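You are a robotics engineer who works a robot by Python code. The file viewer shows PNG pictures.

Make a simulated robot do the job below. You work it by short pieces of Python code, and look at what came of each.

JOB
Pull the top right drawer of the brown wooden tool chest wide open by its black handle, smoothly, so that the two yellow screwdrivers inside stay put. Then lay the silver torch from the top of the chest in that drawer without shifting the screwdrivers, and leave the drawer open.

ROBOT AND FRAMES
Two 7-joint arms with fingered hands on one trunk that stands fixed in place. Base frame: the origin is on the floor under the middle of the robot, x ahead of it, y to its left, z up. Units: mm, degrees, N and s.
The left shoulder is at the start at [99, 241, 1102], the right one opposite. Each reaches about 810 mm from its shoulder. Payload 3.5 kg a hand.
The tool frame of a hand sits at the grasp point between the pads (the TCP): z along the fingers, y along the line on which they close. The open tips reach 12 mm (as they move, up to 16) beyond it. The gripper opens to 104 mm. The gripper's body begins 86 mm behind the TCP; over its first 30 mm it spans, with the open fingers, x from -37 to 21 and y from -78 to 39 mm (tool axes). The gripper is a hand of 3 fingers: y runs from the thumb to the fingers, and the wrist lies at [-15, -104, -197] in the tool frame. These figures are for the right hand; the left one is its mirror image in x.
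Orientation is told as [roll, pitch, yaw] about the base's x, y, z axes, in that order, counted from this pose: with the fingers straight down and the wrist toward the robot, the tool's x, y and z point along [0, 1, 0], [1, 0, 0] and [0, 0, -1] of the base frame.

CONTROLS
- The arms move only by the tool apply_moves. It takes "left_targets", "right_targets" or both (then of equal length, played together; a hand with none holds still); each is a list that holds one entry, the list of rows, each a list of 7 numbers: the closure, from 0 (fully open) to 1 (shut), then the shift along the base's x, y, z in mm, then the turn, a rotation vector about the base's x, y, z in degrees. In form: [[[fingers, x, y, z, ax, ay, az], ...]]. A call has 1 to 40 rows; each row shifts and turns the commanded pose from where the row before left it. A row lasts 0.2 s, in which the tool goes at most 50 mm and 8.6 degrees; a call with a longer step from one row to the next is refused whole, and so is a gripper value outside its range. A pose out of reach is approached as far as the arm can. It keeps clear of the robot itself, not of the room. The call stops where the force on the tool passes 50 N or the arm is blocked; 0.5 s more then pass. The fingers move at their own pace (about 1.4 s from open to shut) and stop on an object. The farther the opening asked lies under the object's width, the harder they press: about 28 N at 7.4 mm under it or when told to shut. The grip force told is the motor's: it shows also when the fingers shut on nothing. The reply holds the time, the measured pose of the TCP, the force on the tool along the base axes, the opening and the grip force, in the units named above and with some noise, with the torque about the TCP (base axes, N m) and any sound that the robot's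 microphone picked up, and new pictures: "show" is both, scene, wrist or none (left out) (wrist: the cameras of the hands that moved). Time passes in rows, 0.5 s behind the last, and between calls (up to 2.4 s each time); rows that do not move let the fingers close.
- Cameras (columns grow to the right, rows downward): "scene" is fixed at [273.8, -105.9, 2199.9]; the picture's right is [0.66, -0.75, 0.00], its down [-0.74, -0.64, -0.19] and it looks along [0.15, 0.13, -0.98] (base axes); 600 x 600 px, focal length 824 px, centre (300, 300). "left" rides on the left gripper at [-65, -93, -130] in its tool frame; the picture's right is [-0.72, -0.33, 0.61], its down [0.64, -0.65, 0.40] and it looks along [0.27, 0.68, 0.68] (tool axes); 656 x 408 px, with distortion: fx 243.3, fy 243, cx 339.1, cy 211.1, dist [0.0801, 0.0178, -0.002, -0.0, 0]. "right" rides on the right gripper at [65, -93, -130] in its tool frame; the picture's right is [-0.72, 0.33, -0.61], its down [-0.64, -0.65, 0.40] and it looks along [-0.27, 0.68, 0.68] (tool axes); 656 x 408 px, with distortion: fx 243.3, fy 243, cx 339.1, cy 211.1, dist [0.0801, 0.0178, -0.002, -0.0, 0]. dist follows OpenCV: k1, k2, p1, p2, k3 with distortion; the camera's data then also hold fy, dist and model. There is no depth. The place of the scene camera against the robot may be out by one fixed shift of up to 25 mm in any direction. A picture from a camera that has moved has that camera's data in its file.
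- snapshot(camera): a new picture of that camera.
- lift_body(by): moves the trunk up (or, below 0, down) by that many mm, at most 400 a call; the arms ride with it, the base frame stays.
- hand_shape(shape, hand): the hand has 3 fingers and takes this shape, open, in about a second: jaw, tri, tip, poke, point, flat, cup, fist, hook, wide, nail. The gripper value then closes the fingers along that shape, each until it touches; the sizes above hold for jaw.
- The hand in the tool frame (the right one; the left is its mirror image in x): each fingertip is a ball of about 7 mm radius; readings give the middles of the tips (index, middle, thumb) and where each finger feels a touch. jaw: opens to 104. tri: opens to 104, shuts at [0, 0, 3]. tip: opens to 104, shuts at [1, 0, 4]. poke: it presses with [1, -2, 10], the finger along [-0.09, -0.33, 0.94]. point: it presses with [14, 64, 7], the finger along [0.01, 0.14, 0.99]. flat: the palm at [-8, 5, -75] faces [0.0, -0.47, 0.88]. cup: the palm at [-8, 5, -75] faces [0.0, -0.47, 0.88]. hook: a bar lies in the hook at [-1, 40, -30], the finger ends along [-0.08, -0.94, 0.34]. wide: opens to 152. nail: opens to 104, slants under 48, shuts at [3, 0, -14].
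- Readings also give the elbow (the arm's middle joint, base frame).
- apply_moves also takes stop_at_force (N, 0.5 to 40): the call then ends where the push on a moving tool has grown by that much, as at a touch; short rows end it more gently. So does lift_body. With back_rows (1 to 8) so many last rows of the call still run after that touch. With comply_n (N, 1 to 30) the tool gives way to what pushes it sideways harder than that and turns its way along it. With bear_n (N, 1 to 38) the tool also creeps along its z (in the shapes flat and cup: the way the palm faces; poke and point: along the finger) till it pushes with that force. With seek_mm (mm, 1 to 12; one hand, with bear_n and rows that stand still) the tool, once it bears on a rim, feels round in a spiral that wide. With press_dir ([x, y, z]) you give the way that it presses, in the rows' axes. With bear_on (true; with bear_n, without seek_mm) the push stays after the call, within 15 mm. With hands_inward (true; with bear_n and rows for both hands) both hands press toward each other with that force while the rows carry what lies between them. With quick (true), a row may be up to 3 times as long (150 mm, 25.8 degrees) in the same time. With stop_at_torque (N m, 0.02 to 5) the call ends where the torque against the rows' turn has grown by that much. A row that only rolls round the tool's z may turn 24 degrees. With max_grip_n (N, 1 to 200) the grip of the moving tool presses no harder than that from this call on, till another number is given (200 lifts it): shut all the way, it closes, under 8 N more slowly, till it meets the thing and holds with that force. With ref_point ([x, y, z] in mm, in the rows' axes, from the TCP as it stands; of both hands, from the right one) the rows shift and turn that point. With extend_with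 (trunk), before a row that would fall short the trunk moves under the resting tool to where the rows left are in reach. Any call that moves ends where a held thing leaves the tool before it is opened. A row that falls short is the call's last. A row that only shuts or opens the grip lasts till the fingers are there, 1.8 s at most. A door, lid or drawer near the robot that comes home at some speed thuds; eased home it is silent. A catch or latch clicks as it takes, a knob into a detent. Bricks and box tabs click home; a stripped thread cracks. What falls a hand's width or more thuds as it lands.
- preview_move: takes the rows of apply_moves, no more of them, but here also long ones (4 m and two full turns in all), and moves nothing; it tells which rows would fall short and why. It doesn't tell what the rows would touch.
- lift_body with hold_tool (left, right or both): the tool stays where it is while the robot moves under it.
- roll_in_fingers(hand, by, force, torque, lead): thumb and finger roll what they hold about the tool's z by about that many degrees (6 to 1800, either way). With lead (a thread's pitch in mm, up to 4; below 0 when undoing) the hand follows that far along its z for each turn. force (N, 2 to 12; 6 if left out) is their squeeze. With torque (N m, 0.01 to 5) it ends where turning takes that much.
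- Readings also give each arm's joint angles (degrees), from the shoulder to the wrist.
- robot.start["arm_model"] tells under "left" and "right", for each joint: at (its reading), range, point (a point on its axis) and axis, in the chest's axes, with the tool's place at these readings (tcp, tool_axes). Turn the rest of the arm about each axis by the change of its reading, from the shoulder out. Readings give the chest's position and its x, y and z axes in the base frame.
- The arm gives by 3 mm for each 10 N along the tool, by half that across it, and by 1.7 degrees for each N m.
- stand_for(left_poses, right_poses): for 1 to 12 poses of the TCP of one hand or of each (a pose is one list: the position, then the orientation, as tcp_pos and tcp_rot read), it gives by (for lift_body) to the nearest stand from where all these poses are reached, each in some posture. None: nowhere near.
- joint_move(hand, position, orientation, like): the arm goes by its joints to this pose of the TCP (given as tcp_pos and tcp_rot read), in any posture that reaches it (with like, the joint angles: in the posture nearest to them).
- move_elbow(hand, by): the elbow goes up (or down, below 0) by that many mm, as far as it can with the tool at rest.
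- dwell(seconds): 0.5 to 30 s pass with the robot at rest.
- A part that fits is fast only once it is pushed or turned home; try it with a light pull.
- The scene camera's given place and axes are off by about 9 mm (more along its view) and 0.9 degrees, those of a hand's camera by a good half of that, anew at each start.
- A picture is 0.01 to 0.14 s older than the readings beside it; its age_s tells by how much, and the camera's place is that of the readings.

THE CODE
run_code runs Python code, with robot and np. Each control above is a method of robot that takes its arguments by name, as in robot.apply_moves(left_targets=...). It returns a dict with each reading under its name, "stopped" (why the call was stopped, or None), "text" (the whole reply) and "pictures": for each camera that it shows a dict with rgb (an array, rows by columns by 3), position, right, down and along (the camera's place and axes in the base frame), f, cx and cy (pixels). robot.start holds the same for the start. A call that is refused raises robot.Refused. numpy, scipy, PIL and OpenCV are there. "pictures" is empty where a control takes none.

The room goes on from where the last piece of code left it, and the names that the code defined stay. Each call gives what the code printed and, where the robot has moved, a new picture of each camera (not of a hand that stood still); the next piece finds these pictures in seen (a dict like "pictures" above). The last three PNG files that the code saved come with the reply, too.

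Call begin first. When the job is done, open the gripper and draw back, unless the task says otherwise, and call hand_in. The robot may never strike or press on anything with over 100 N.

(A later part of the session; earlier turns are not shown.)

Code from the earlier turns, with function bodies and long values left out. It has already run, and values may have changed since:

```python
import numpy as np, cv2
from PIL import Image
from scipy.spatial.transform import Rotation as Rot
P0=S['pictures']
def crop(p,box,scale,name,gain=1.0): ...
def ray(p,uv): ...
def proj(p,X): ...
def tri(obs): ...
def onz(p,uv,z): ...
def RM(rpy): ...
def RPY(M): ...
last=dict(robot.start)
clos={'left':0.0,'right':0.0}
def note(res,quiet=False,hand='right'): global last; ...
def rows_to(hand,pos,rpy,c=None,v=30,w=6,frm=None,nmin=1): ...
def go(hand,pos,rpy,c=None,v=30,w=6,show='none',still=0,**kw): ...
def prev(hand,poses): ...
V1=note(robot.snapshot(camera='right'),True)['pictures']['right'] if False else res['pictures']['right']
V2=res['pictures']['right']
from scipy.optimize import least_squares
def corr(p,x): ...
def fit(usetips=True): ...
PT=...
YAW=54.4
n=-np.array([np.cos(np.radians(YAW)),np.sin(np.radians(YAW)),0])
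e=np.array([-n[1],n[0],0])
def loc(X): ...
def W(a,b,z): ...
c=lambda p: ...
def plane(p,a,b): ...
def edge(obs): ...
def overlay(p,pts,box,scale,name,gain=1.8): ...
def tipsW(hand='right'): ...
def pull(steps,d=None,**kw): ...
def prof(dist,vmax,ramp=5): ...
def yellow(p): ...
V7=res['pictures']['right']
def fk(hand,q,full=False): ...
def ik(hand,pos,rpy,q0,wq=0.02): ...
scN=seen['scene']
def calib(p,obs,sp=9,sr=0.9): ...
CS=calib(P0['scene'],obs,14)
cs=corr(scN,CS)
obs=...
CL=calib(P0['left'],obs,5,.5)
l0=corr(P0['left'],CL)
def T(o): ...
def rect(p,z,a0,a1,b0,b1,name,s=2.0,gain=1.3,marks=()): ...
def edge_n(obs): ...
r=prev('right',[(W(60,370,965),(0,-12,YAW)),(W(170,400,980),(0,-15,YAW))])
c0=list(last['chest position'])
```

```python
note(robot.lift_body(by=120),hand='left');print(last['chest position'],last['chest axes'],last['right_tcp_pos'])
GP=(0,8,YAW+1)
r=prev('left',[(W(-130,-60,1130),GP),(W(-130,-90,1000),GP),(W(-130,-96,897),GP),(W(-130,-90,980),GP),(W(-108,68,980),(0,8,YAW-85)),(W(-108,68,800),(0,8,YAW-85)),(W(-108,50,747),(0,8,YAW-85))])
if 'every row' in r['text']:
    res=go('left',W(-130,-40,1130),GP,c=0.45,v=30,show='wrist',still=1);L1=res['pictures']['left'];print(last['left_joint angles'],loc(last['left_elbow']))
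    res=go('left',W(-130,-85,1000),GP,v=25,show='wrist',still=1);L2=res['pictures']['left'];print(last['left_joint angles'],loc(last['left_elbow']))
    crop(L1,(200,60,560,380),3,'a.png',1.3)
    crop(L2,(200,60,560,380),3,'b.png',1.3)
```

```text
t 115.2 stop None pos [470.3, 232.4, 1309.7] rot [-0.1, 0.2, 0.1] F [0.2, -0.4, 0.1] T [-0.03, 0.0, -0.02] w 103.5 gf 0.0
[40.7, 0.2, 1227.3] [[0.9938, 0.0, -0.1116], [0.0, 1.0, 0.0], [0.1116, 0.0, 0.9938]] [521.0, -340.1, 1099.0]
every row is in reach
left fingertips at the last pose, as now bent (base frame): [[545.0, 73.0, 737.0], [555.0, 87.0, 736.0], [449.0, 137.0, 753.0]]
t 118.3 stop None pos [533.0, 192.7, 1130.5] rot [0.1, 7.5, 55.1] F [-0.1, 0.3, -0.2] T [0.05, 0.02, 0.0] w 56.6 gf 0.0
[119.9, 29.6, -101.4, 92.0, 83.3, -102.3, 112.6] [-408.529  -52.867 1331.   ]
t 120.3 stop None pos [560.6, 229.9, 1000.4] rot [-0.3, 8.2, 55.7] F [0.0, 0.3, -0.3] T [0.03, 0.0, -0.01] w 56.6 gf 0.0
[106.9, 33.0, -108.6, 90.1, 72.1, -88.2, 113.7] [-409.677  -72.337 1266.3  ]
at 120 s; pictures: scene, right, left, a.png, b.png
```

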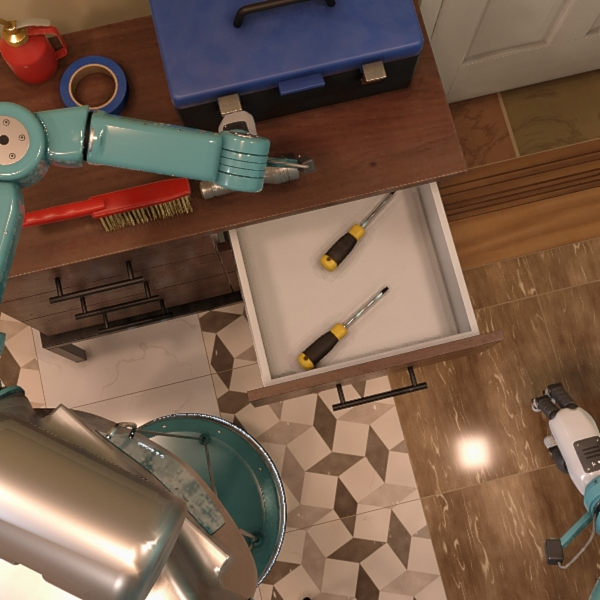

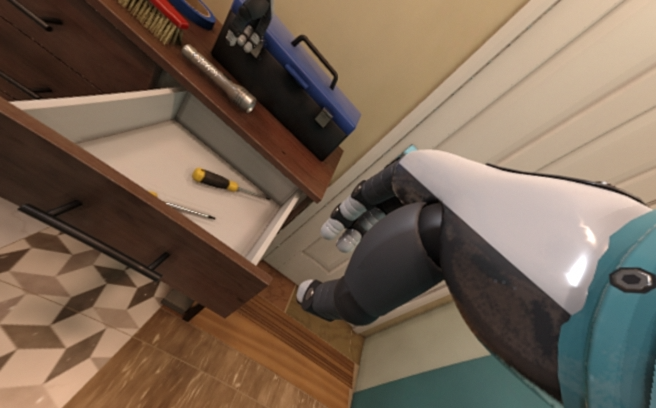

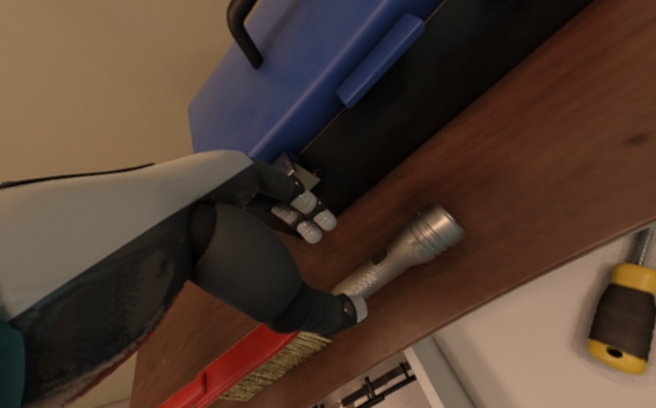

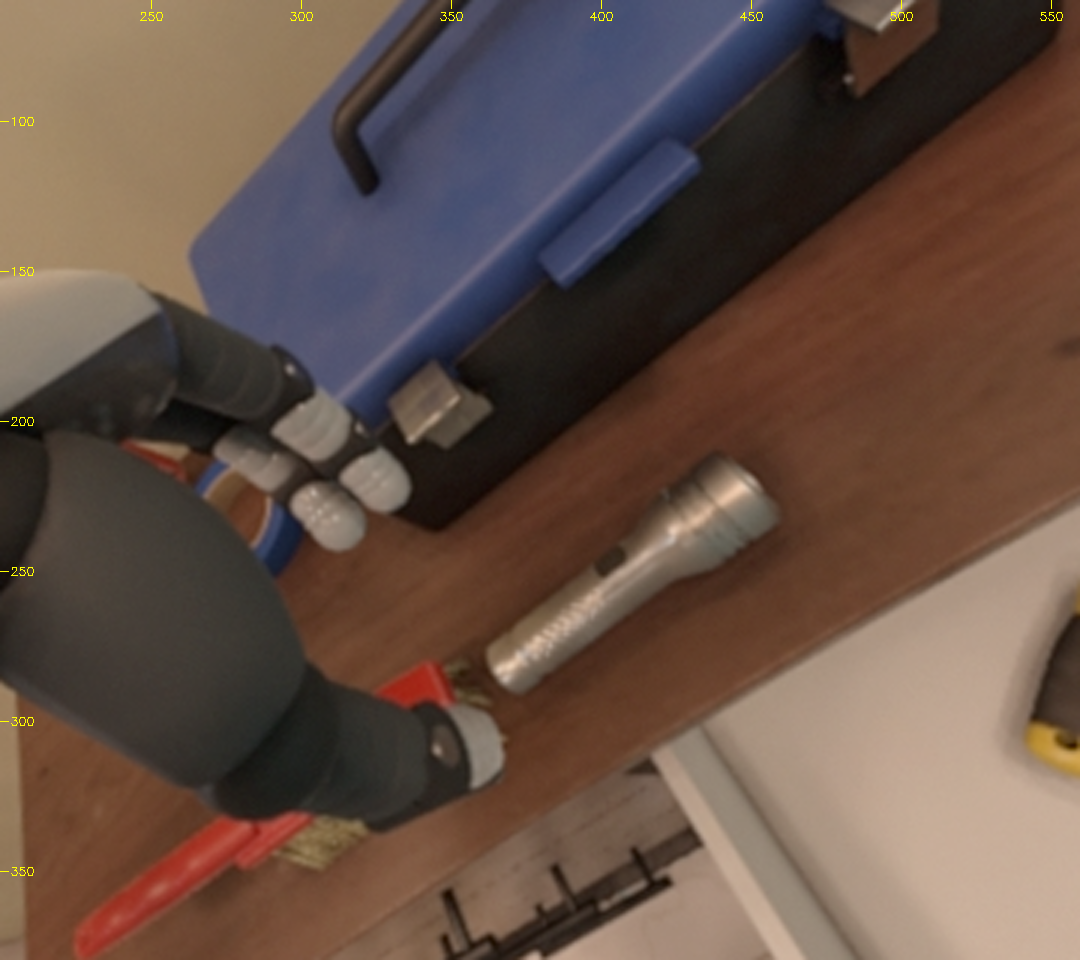

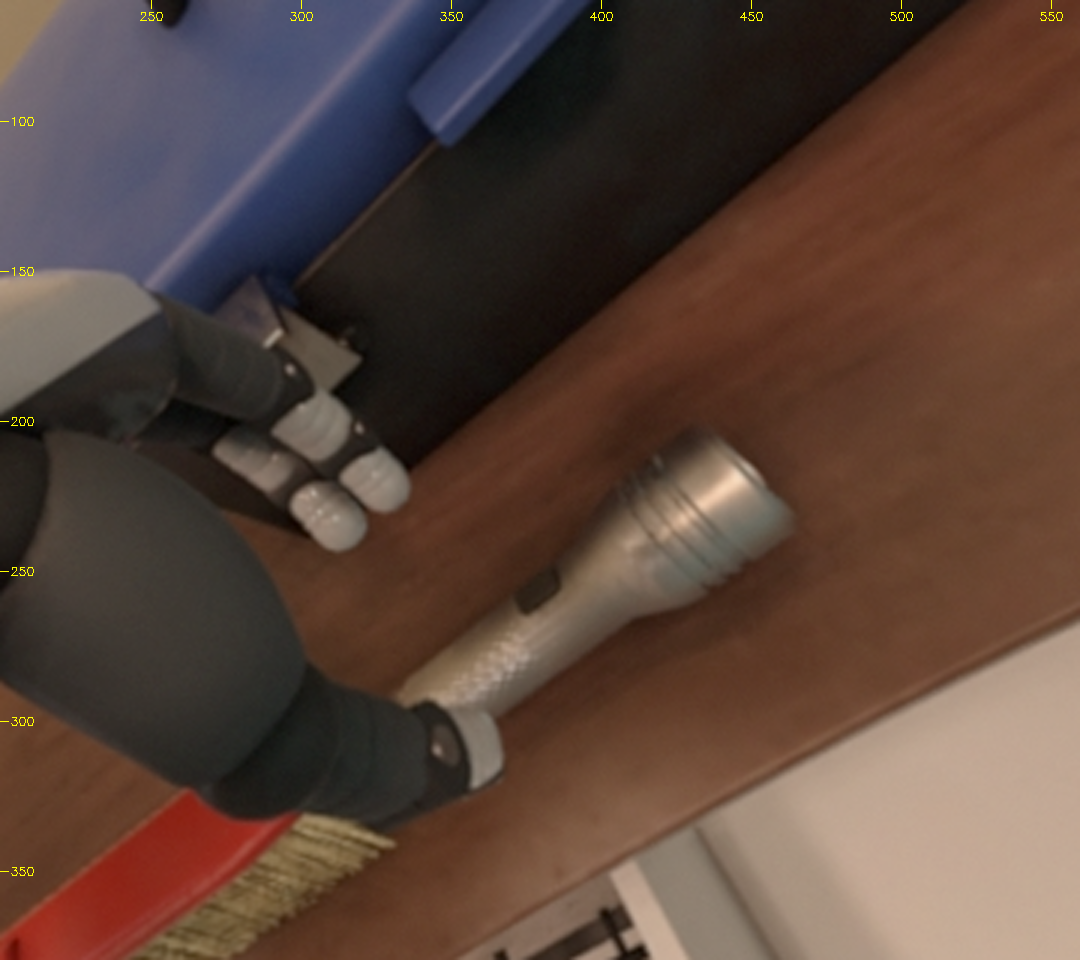

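```python
knot=W(77.5,-76.5,880.3)
tw=tipsW('left');print(last['left_fingertips'])
obsL=[(P0['left'],X,uv) for X,uv in obs]+[(P0['left'],knot,(433.3,168.3)),(L1,knot,(556,174.5)),(L2,knot,(635,139)),(L1,PT['lat2'],(363.5,195.5)),(L1,PT['lat1'],(348,208.5)),(L2,PT['lat2'],(319.5,179))]
obsL+=[(L2,tw[0],(327,221.5)),(L2,tw[1],(312.5,233.5))]
f=lambda x:np.concatenate([x[:3]/5,x[3:]/.5]+[(proj(corr(p,x),X)-uv)/1.2 for p,X,uv in obsL])
s_=least_squares(f,np.zeros(6),loss='soft_l1');CL=s_.x;print(CL,np.round(s_.fun[6:]*1.2,1))
cl=lambda p:corr(p,CL)
print('switch',T([(cs,(251,170.2)),(cl(P0['left']),(410.5,258.5)),(cl(L1),(402.5,246.5)),(cl(L2),(378.5,256.5))]))
print('head',T([(cs,(296,165.5)),(cl(P0['left']),(417.5,220)),(c(V1),(323,133)),(c(V2),(332,126)),(cl(L1),(449,220.5)),(cl(L2),(449,217))]))
print('tail',T([(cs,(202,190)),(cl(P0['left']),(418.5,314)),(c(V1),(239,57)),(c(V2),(243,45)),(cl(L1),(368,283))]))
ax=[W(a,-94-2.5*(a+212)/163,895.5+7.5*(a+212)/163) for a in range(-212,-47,20)]
overlay(cl(L2),ax+tw,(280,160,500,340),5,'a.png',1.5)
overlay(cl(L1),ax,(330,180,490,320),6,'b.png',1.5)
overlay(c(V1),ax,(210,30,350,160),6,'c.png',1.5)
```

```text
[[-5.7, 36.4, 4.5], [10.9, 35.2, 2.9], [0.1, -36.1, 3.2]]
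[ 7.625 -1.161 -1.573  0.039 -0.056  0.052] [ 0.1 -0.1 -0.1  0.6 -0.1  0.2 -0.9  0.8  0.7 -0.7 -0.7  0.6 -0.1 -0.5  0.1  0.1  0.3 -1.  -0.1 -1.1  2.1 -0.1 -0.  -0.2 -0.6  0.9]
switch (array([-125. , -100.6,  916.4]), array([0. , 0.4, 0.4, 0.7]))
head (array([-50.4, -94.9, 906.4]), array([0.5, 2.2, 0.6, 0.8, 0.9, 1.3]))
tail (array([-211.6,  -94.3,  894.6]), array([0.9, 1.2, 2.5, 2.1, 0.3]))
at 120 s; pictures: a.png, b.png, c.png
```

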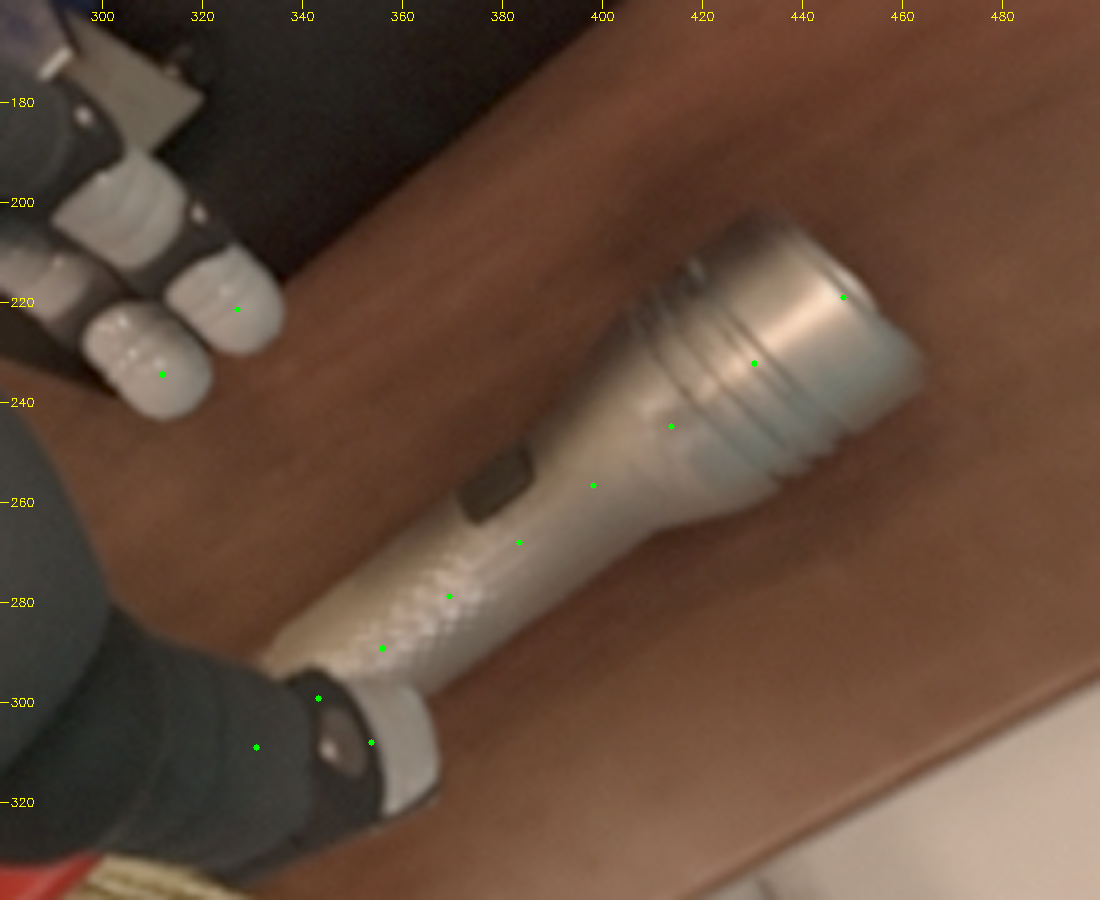

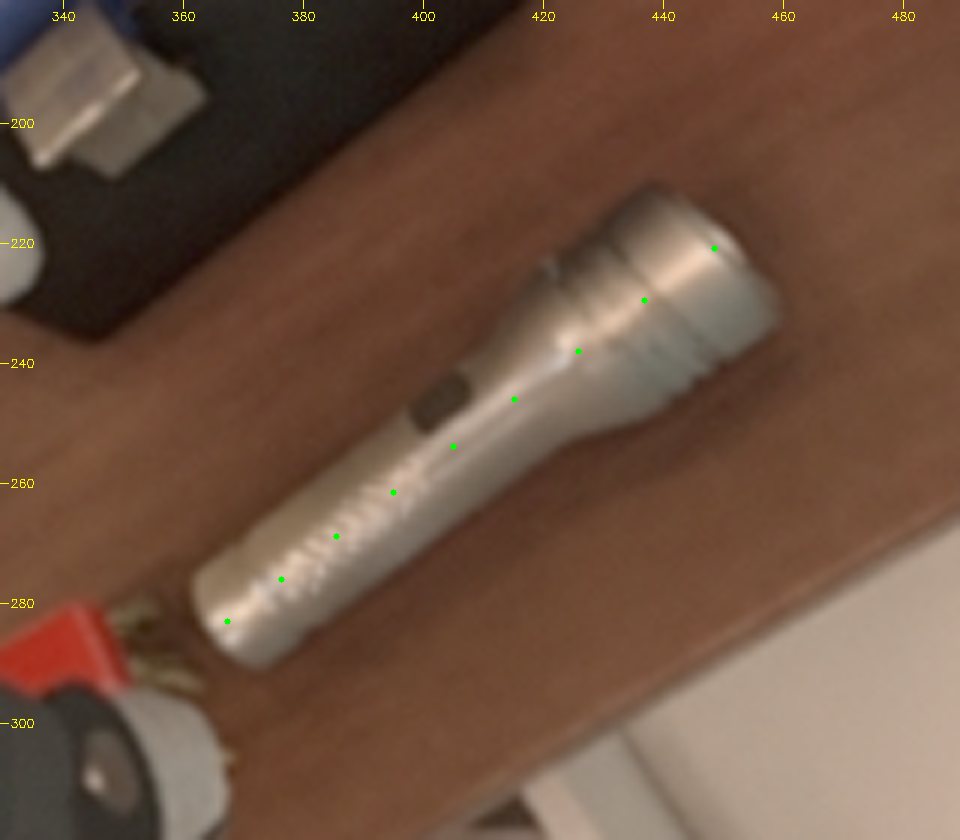

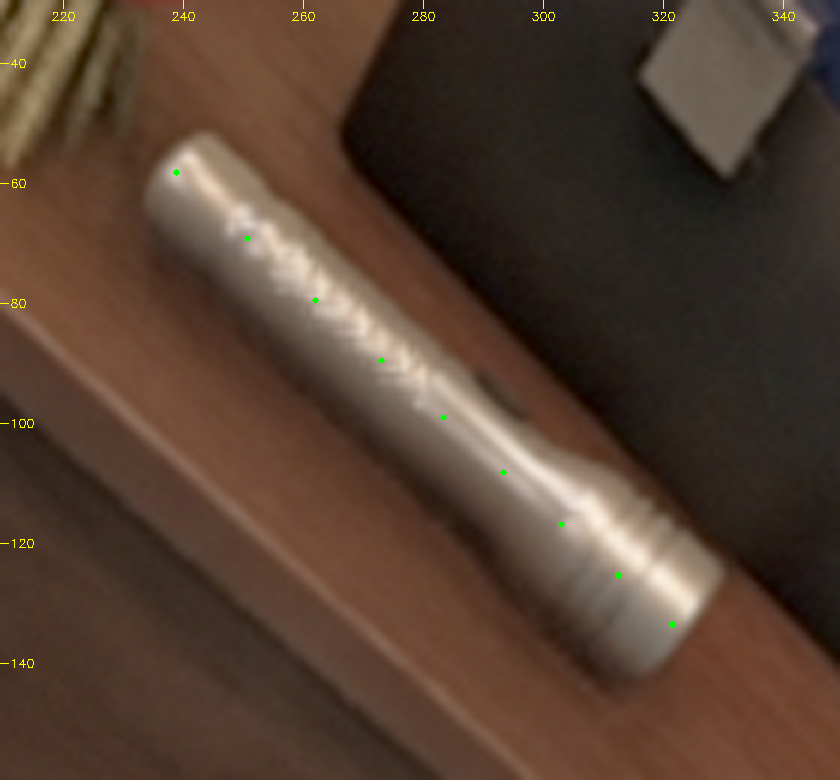

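```python
GP=(0,7,YAW+0.8)
go('left',W(-131,-94,945),GP,c=0.5,v=15,still=1)
res=go('left',W(-131,-95,898),GP,v=5,stop_at_force=3,still=2,show='wrist');L3=res['pictures']['left']
print(loc(last['left_tcp_pos']),[loc(t) for t in tipsW('left')])
overlay(cl(L3),ax+tipsW('left'),(260,130,500,340),5,'a.png',1.5)
```

```text
t 121.9 stop None pos [563.4, 238.1, 945.2] rot [0.3, 6.7, 55.2] F [-0.5, 0.2, 0.4] T [0.02, -0.02, -0.04] w 51.2 gf 0.1
t 125.1 stop None pos [566.0, 238.1, 898.0] rot [0.2, 7.5, 55.1] F [-0.4, -0.3, -0.1] T [0.01, 0.01, -0.02] w 51.2 gf 0.0
[-130.022  -95.205  898.   ] [array([-123.93 , -127.613,  889.989]), array([-141.225, -126.809,  889.321]), array([-130.517,  -61.182,  899.354])]
at 125 s; pictures: scene, left, a.png
```

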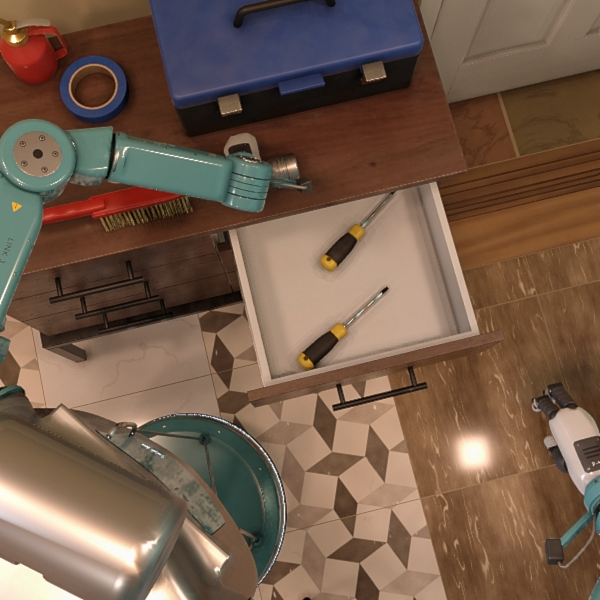

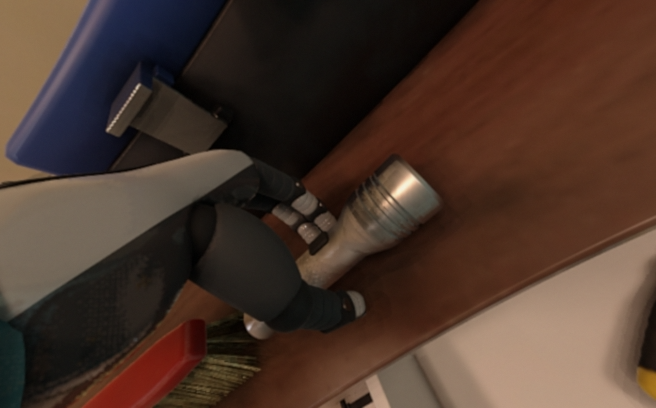

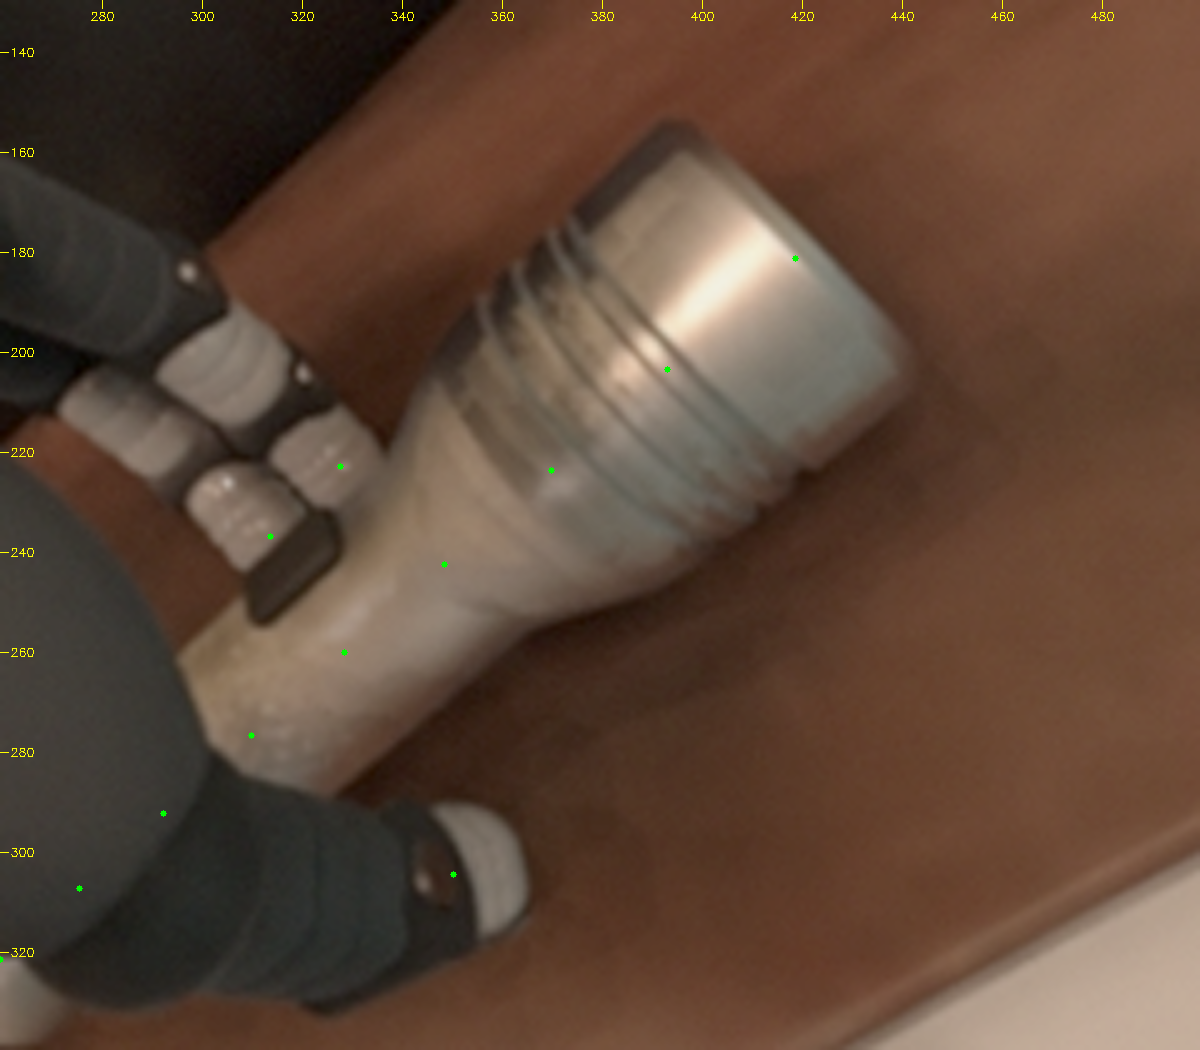

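```python
F0=np.array(note(robot.dwell(seconds=0.8),hand='left')['left_mean force']);print(F0)
note(robot.apply_moves(left_targets=[[[cc,0,0,0,0,0,0] for cc in(0.55,0.6,0.63,0.66)]],max_grip_n=6),hand='left')
note(robot.apply_moves(left_targets=[[[1.0,0,0,0,0,0,0]]*3],max_grip_n=6),hand='left')
clos['left']=1.0
res=note(robot.apply_moves(left_targets=[[[1.0,0,0,0,0,0,0]]*3],max_grip_n=15,show='wrist'),hand='left');L4=res['pictures']['left']
Pk=np.array(last['left_tcp_pos']);Rk=last['left_tcp_rot'];print(loc(Pk),last['left_fingertips'])
if 24<res['left_gripper_width']<38:
    res=go('left',Pk+[0,0,25],Rk,v=5,still=3,show='wrist');L5=res['pictures']['left'];print(res['left_mean force'])
    crop(L4,(230,130,480,350),4,'a.png',1.5);crop(L5,(230,130,480,350),4,'b.png',1.5)
```

```text
t 125.9 stop None pos [566.0, 238.1, 898.0] rot [0.1, 7.5, 55.1] F [-0.2, -0.1, 0.1] T [0.01, -0.01, 0.01] w 51.2 gf 0.0
[0.41 0.07 0.05]
t 127.8 stop None pos [566.0, 238.2, 898.0] rot [0.2, 7.5, 55.1] F [0.0, -0.6, 0.7] T [0.0, 0.01, 0.02] w 35.7 gf 0.0
t 129.2 stop None pos [566.2, 237.7, 897.7] rot [0.2, 7.5, 55.1] F [0.5, 0.0, -0.1] T [0.01, 0.01, 0.04] w 26.1 gf 5.7
   > left_touch: [[-5.1, 13.1, 2.6], [11.3, 13.6, 2.0], [0.4, -15.3, 0.4]]
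t 129.9 stop None pos [566.2, 237.5, 897.8] rot [0.2, 7.5, 55.1] F [0.6, 0.1, -0.4] T [0.02, 0.02, -0.05] w 23.2 gf 15.2
   > left_touch: [[-6.3, 14.4, 3.0], [11.0, 14.0, 2.0], [0.5, -14.0, -1.0]]
[-129.51   -94.834  897.8  ] [[-5.7, 17.8, 4.5], [10.7, 18.9, 3.5], [-0.2, -19.4, 3.8]]
at 130 s; pictures: scene, left
```

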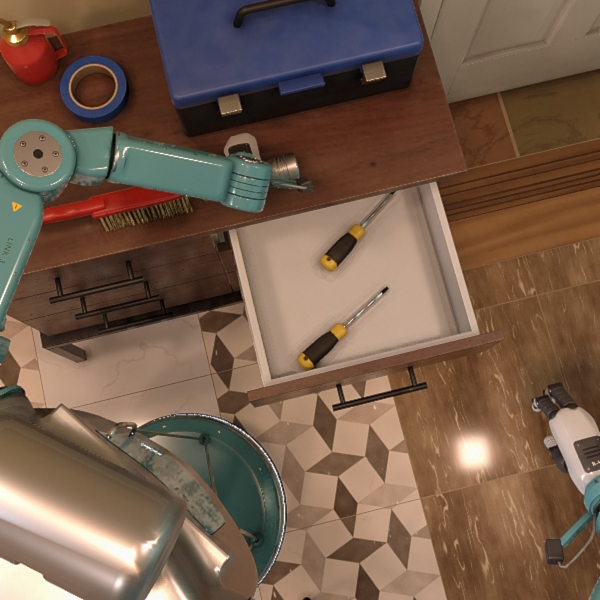

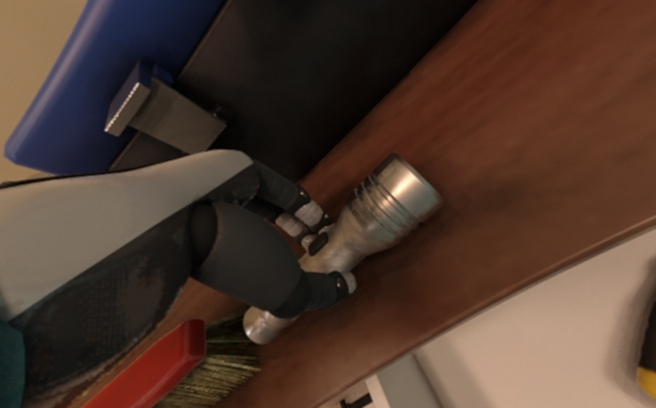

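```python
res=go('left',Pk+[0,0,25],Rk,v=4,still=4,show='wrist');L5=res['pictures']['left'];print(res['left_mean force'],last['left_fingertips'])
crop(L4,(230,130,480,350),4,'a.png',1.5);crop(L5,(230,130,480,350),4,'b.png',1.5)
```

```text
t 132.6 stop None pos [565.6, 237.7, 924.1] rot [0.2, 7.5, 55.1] F [-0.4, 0.0, -2.8] T [0.02, 0.01, 0.02] w 23.2 gf 14.6
   > left_touch: [[-6.4, 13.9, 2.9], [11.9, 13.9, 2.1], [-0.5, -13.6, -0.3]]
[0.0, 0.31, -2.12] [[-5.7, 17.8, 4.5], [10.7, 18.9, 3.5], [-0.2, -19.4, 3.8]]
at 133 s; pictures: scene, left, a.png, b.png
```

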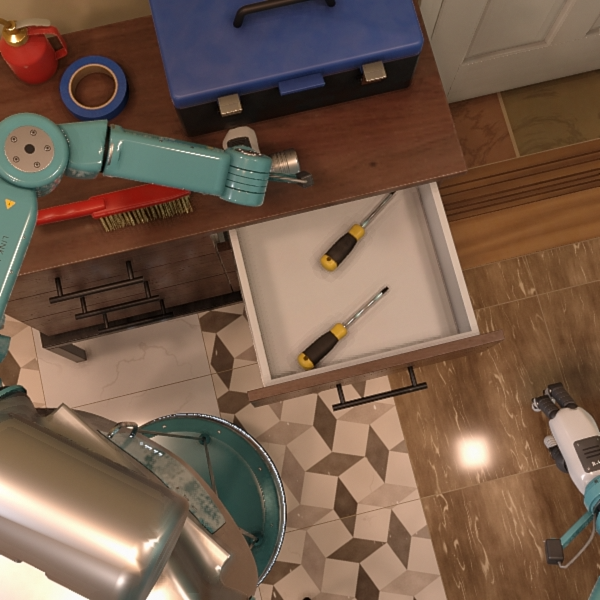

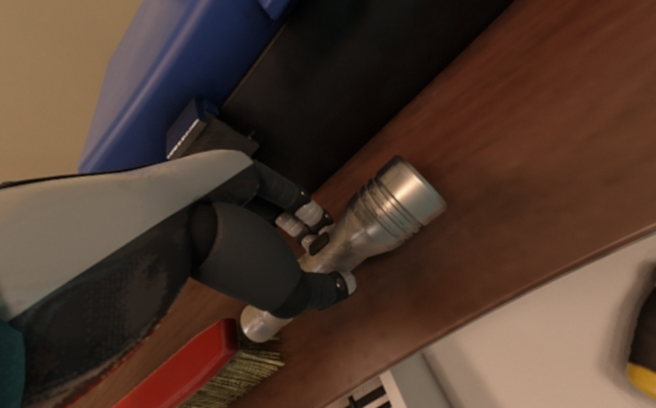

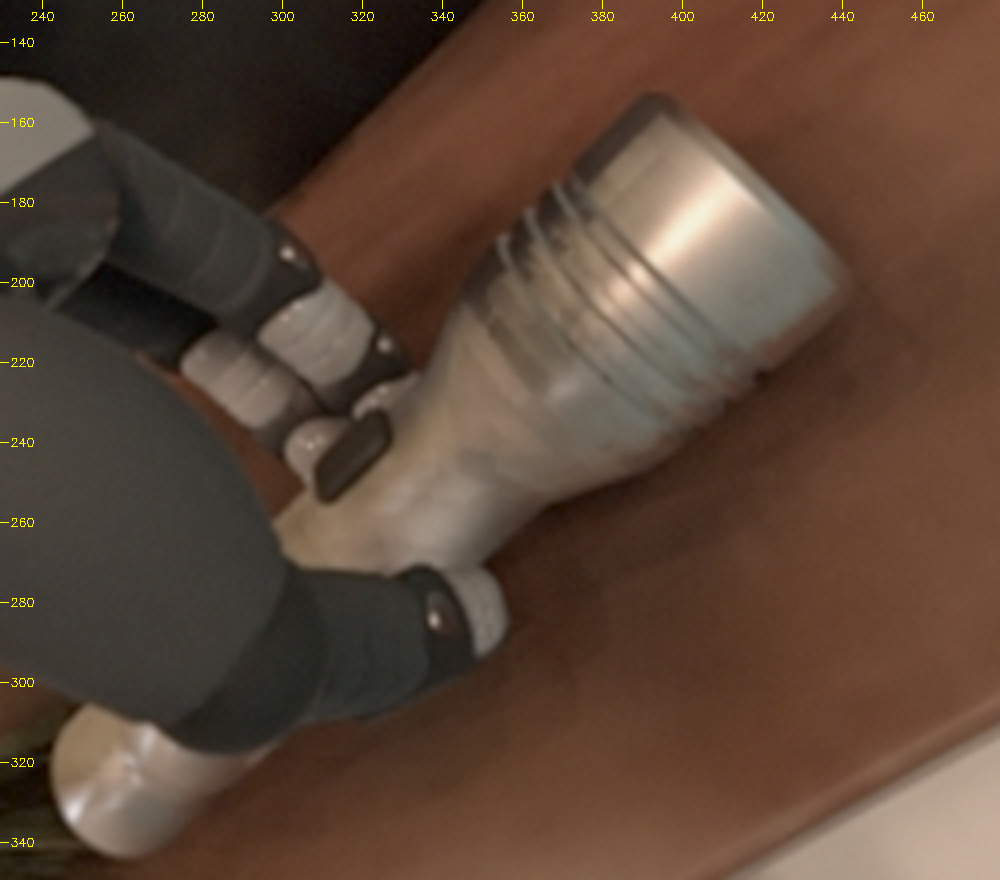

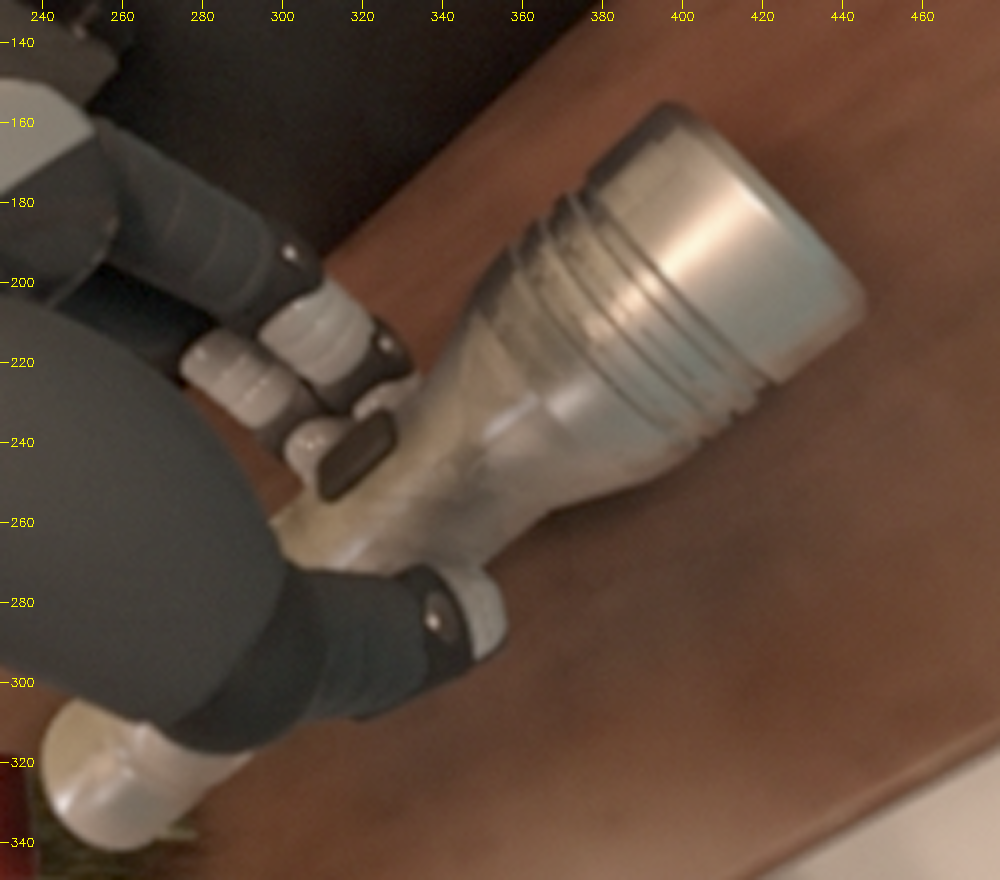

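```python
note(robot.apply_moves(left_targets=[[[1.0,0,0,0,0,0,0]]*2],max_grip_n=20),hand='left')
PP=(0,7.5,YAW-85)
go('left',W(-128,-80,950),Rk,v=8)
go('left',W(-115,30,950),(0,7.5,YAW-10),v=14,w=3)
res=go('left',W(-107,68,940),PP,v=14,w=4,still=3,show='both');L6=res['pictures']['left']
print(last['left_joint angles'],loc(last['left_elbow']),res['left_mean force'])
crop(L6,(230,130,480,350),4,'a.png',1.5)
```

```text
t 133.2 stop None pos [565.6, 237.6, 924.0] rot [0.2, 7.5, 55.1] F [0.7, 0.1, -1.7] T [-0.01, -0.02, 0.03] w 22.3 gf 20.3
   > left_touch: [[-6.8, 13.7, 2.3], [9.8, 13.9, 2.6], [-1.1, -13.9, 0.6]]
t 134.5 stop None pos [559.4, 224.1, 950.2] rot [0.2, 7.4, 55.1] F [0.4, 0.1, -1.9] T [0.01, 0.0, -0.01] w 22.7 gf 19.8
   > left_touch: [[-4.6, 13.7, 2.8], [10.0, 13.5, 1.4], [-1.5, -13.7, 0.2]]
t 137.1 stop None pos [505.1, 128.6, 949.0] rot [-0.1, 7.2, 44.6] F [0.4, -0.4, -1.6] T [0.02, 0.03, -0.02] w 22.1 gf 20.4
   > left_touch: [[-5.7, 14.3, 3.2], [11.2, 14.3, 2.7], [-0.4, -13.8, -0.1]]
t 142.8 stop None pos [488.4, 91.7, 941.1] rot [-0.5, 8.0, -30.9] F [-0.6, 0.1, -2.1] T [0.01, -0.05, 0.0] w 22.7 gf 19.9
   > left_touch: [[-6.3, 13.8, 3.1], [11.1, 12.7, 2.1], [-1.5, -14.5, 0.6]]
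[104.8, 32.7, -115.6, 106.7, 65.7, -47.9, 55.4] [-408.283  -72.966 1252.8  ] [-0.05, 0.33, -2.1]
at 143 s; pictures: scene, left, a.png
```

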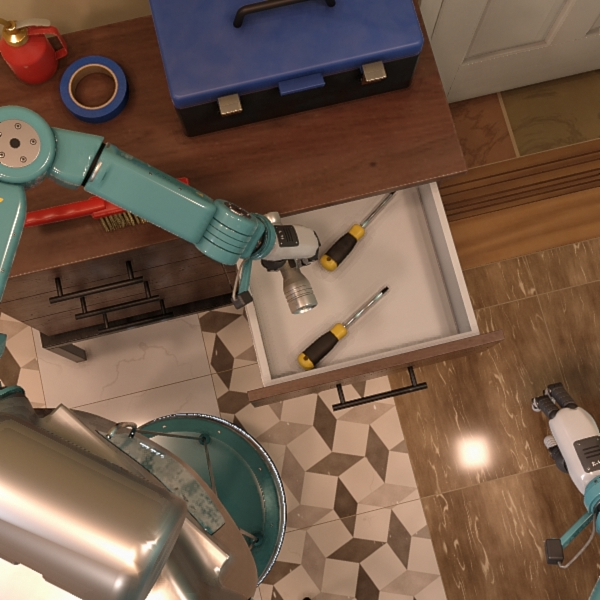

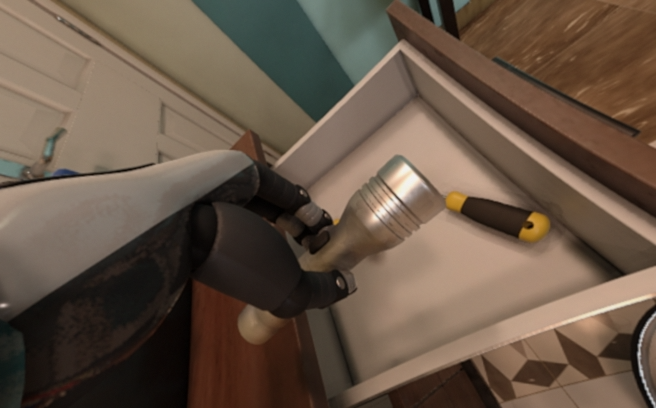

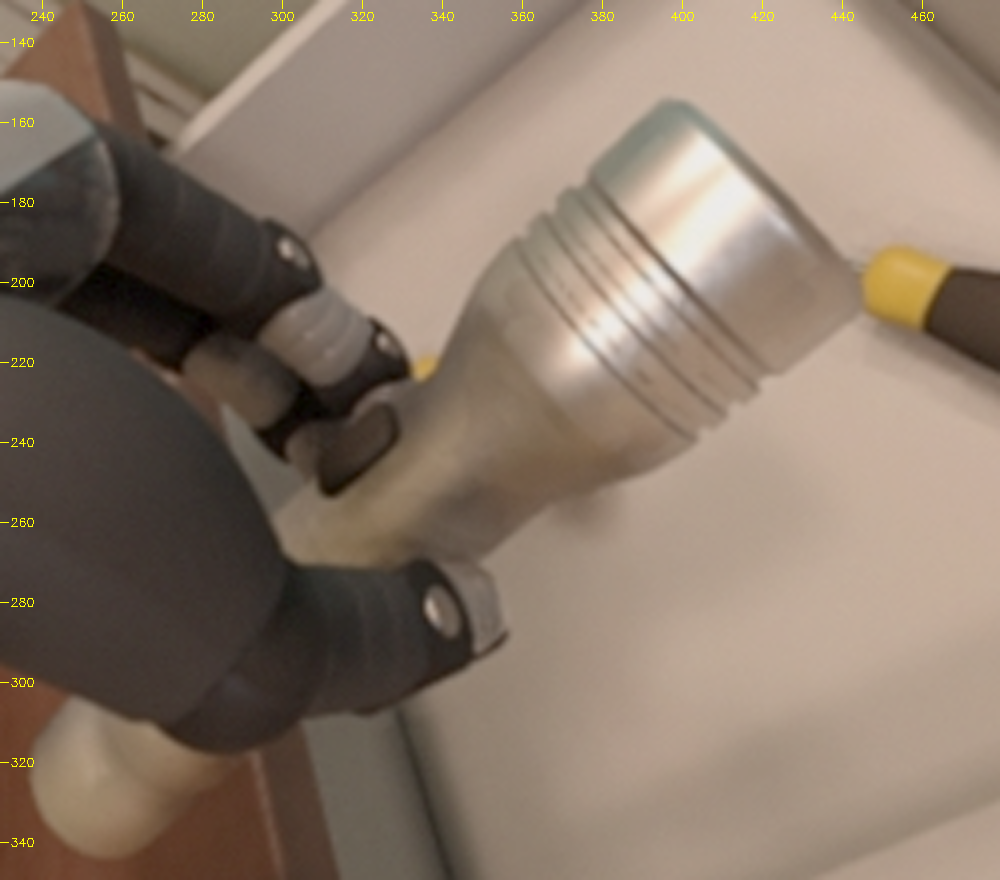

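```python
pl=cl(L4);Mk=RM(Rk)
hd=W(-49,-96,903);tl=W(-212,-94,895.5)
for th in(0,2,3,4):
    Rr=Rot.from_rotvec(-n*th,degrees=True).as_matrix()
    print(th,proj(pl,Pk+Rr@(hd-Pk)),proj(pl,Pk+Rr@(tl-Pk)),(Rr@(hd-Pk))[2])
PP=(-2.8,7.3,YAW-86)
go('left',W(-106,78,925),PP,v=8)
res=go('left',W(-106,78,810),PP,v=5,stop_at_force=3,still=3,show='both');L7=res['pictures']['left']
print(loc(last['left_tcp_pos']),last['left_joint angles'],loc(last['left_elbow']),res.get('left_mean force'))
R8=robot.snapshot(camera='right')['pictures']['right']
crop(R8,(40,20,300,240),4,'a.png',1.5)
```

```text
0 [422.974 177.804] [258.993 321.492] 5.2000000000000455
2 [424.606 179.6  ] [255.902 321.67 ] 2.387070293429114
3 [425.355 180.521] [254.36  321.736] 0.9793004536198067
4 [426.06  181.457] [252.82  321.785] -0.42876769059437
t 144.1 stop None pos [486.5, 82.3, 923.0] rot [-2.5, 7.0, -31.5] F [1.0, -0.2, -1.6] T [0.02, -0.01, -0.01] w 22.7 gf 19.8
   > left_touch: [[-5.2, 13.9, 3.5], [10.8, 13.2, 1.2], [1.1, -14.0, 0.3]]
t 150.9 stop None pos [484.3, 81.5, 809.8] rot [-2.9, 7.2, -31.5] F [0.7, -0.6, -2.4] T [0.05, 0.0, -0.02] w 22.7 gf 20.0
   > left_touch: [[-5.6, 13.2, 2.9], [11.1, 13.4, 1.4], [0.1, -14.2, -0.9]]
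[-105.292   79.686  809.8  ] [87.7, 28.1, -118.6, 95.3, 48.5, -37.5, 62.4] [-391.599  -59.453 1170.4  ] [0.12, -0.06, -1.74]
at 151 s; pictures: scene, left, a.png
```

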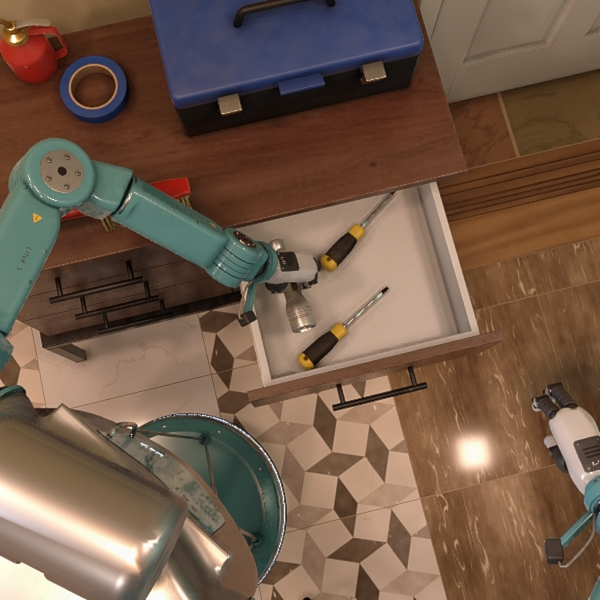

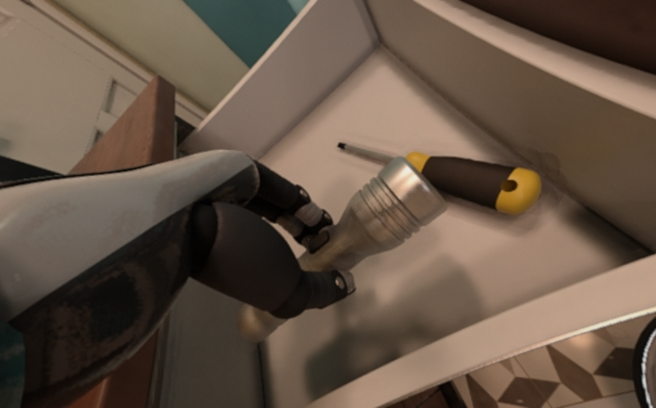

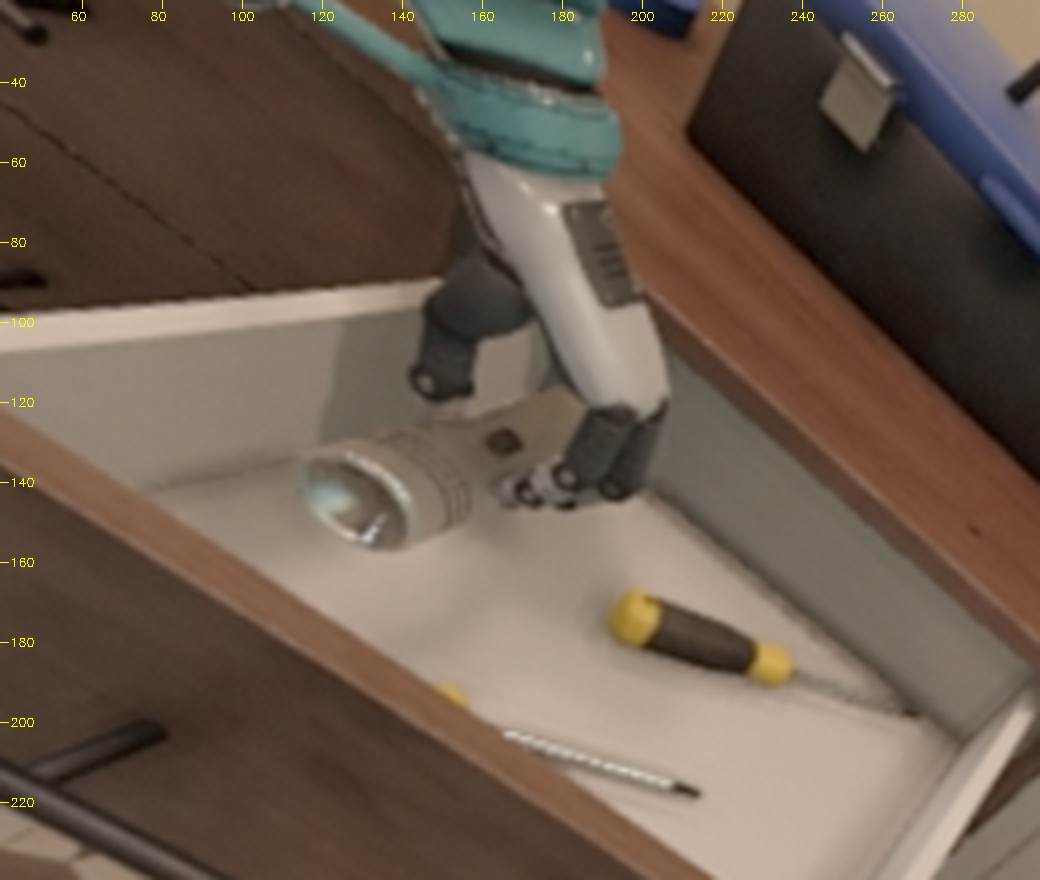

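```python
pr=c(R8);Pt=np.array(last['left_tcp_pos']);Mt=RM(last['left_tcp_rot'])
def ontool(p,uv,x):
    o,d=ray(p,uv);t=(x-(o-Pt)@Mt[:,0])/(d@Mt[:,0]);X=o+t*d;return ((X-Pt)@Mt).round(),(loc(X)-loc(Pt)).round()
print([proj(pr,t) for t in tipsW('left')])
for nm,uv,x in[('thumb knuckle',(142,114),-5),('thumb prox',(145,98),-5),('thenar',(158,83),-5),('palm',(156,60),0),('flange',(146,42),0),('idx pip',(186,139),-6),('mid pip',(198,141),11),('mid mcp',(206,120),11),('mid dip',(182,146),11)]:
    print(nm,*ontool(pr,uv,x))
print('sd2 butt',T([(cs,(328.5,262.5)),(pr,(198,173.5))]))
print('sd1 tip',T([(cs,(387,288)),(pr,(214,217.5)),(cl(L7),(338,145))]))
print('floor corner',T([(cl(L6),(415,97)),(cl(L7),(382,44))]))
```

```text
[array([166.262, 142.489]), array([171.761, 139.652]), array([150.016, 125.933])]
thumb knuckle [ -5. -35. -11.] [-33.   7.  16.]
thumb prox [ -5. -44. -43.] [-38.   6.  48.]
thenar [ -5. -42. -85.] [-31.   3.  89.]
palm [   0.  -61. -112.] [-47.  -2. 118.]
flange [   0.  -81. -123.] [-65.  -2. 132.]
idx pip [ -6.  37. -34.] [41.  1. 29.]
mid pip [ 11.  51. -37.] [ 54. -17.  30.]
mid mcp [ 11.  37. -87.] [ 47. -19.  81.]
mid dip [11. 37. -1.] [ 36. -14.  -4.]
sd2 butt (array([-24.6,  42.6, 749.4]), array([0.7, 0.7]))
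sd1 tip (array([ 68.2, 110.4, 737.2]), array([0.5, 0.3, 0.3]))
floor corner (array([168.8, 228. , 734.1]), array([2., 2.]))
at 151 s; pictures: none, as the robot has not moved
```

```python
res=go('left',W(-115,54,795),PP,v=4,stop_at_force=3,still=1)
if not res['stopped']:
    res=go('left',W(-115,54,761),PP,v=4,stop_at_force=2.5,still=4,show='both');L8=res['pictures']['left']
print(loc(last['left_tcp_pos']),loc(last['left_elbow']),res.get('left_mean force'))
R9=robot.snapshot(camera='right')['pictures']['right']
crop(R9,(40,20,300,240),4,'a.png',1.5)
```

```text
t 153.5 stop None pos [491.6, 109.0, 796.6] rot [-2.7, 7.7, -31.5] F [-0.8, 1.4, -1.3] T [0.04, -0.03, 0.01] w 22.2 gf 19.8
   > left_touch: [[-6.5, 13.0, 2.1], [10.0, 13.8, 2.5], [-0.1, -13.8, 0.2]]
t 156.9 stop None pos [493.2, 108.7, 759.9] rot [-2.7, 7.2, -31.5] F [-0.5, 0.7, -2.7] T [0.01, -0.03, -0.02] w 22.0 gf 20.2
   > left_touch: [[-7.0, 13.9, 2.5], [11.4, 13.8, 1.5], [-1.8, -14.0, -0.2]]
[-113.889   52.389  759.9  ] [-398.814  -56.132 1139.3  ] [-0.16, -0.15, -2.33]
at 157 s; pictures: scene, left, a.png
```

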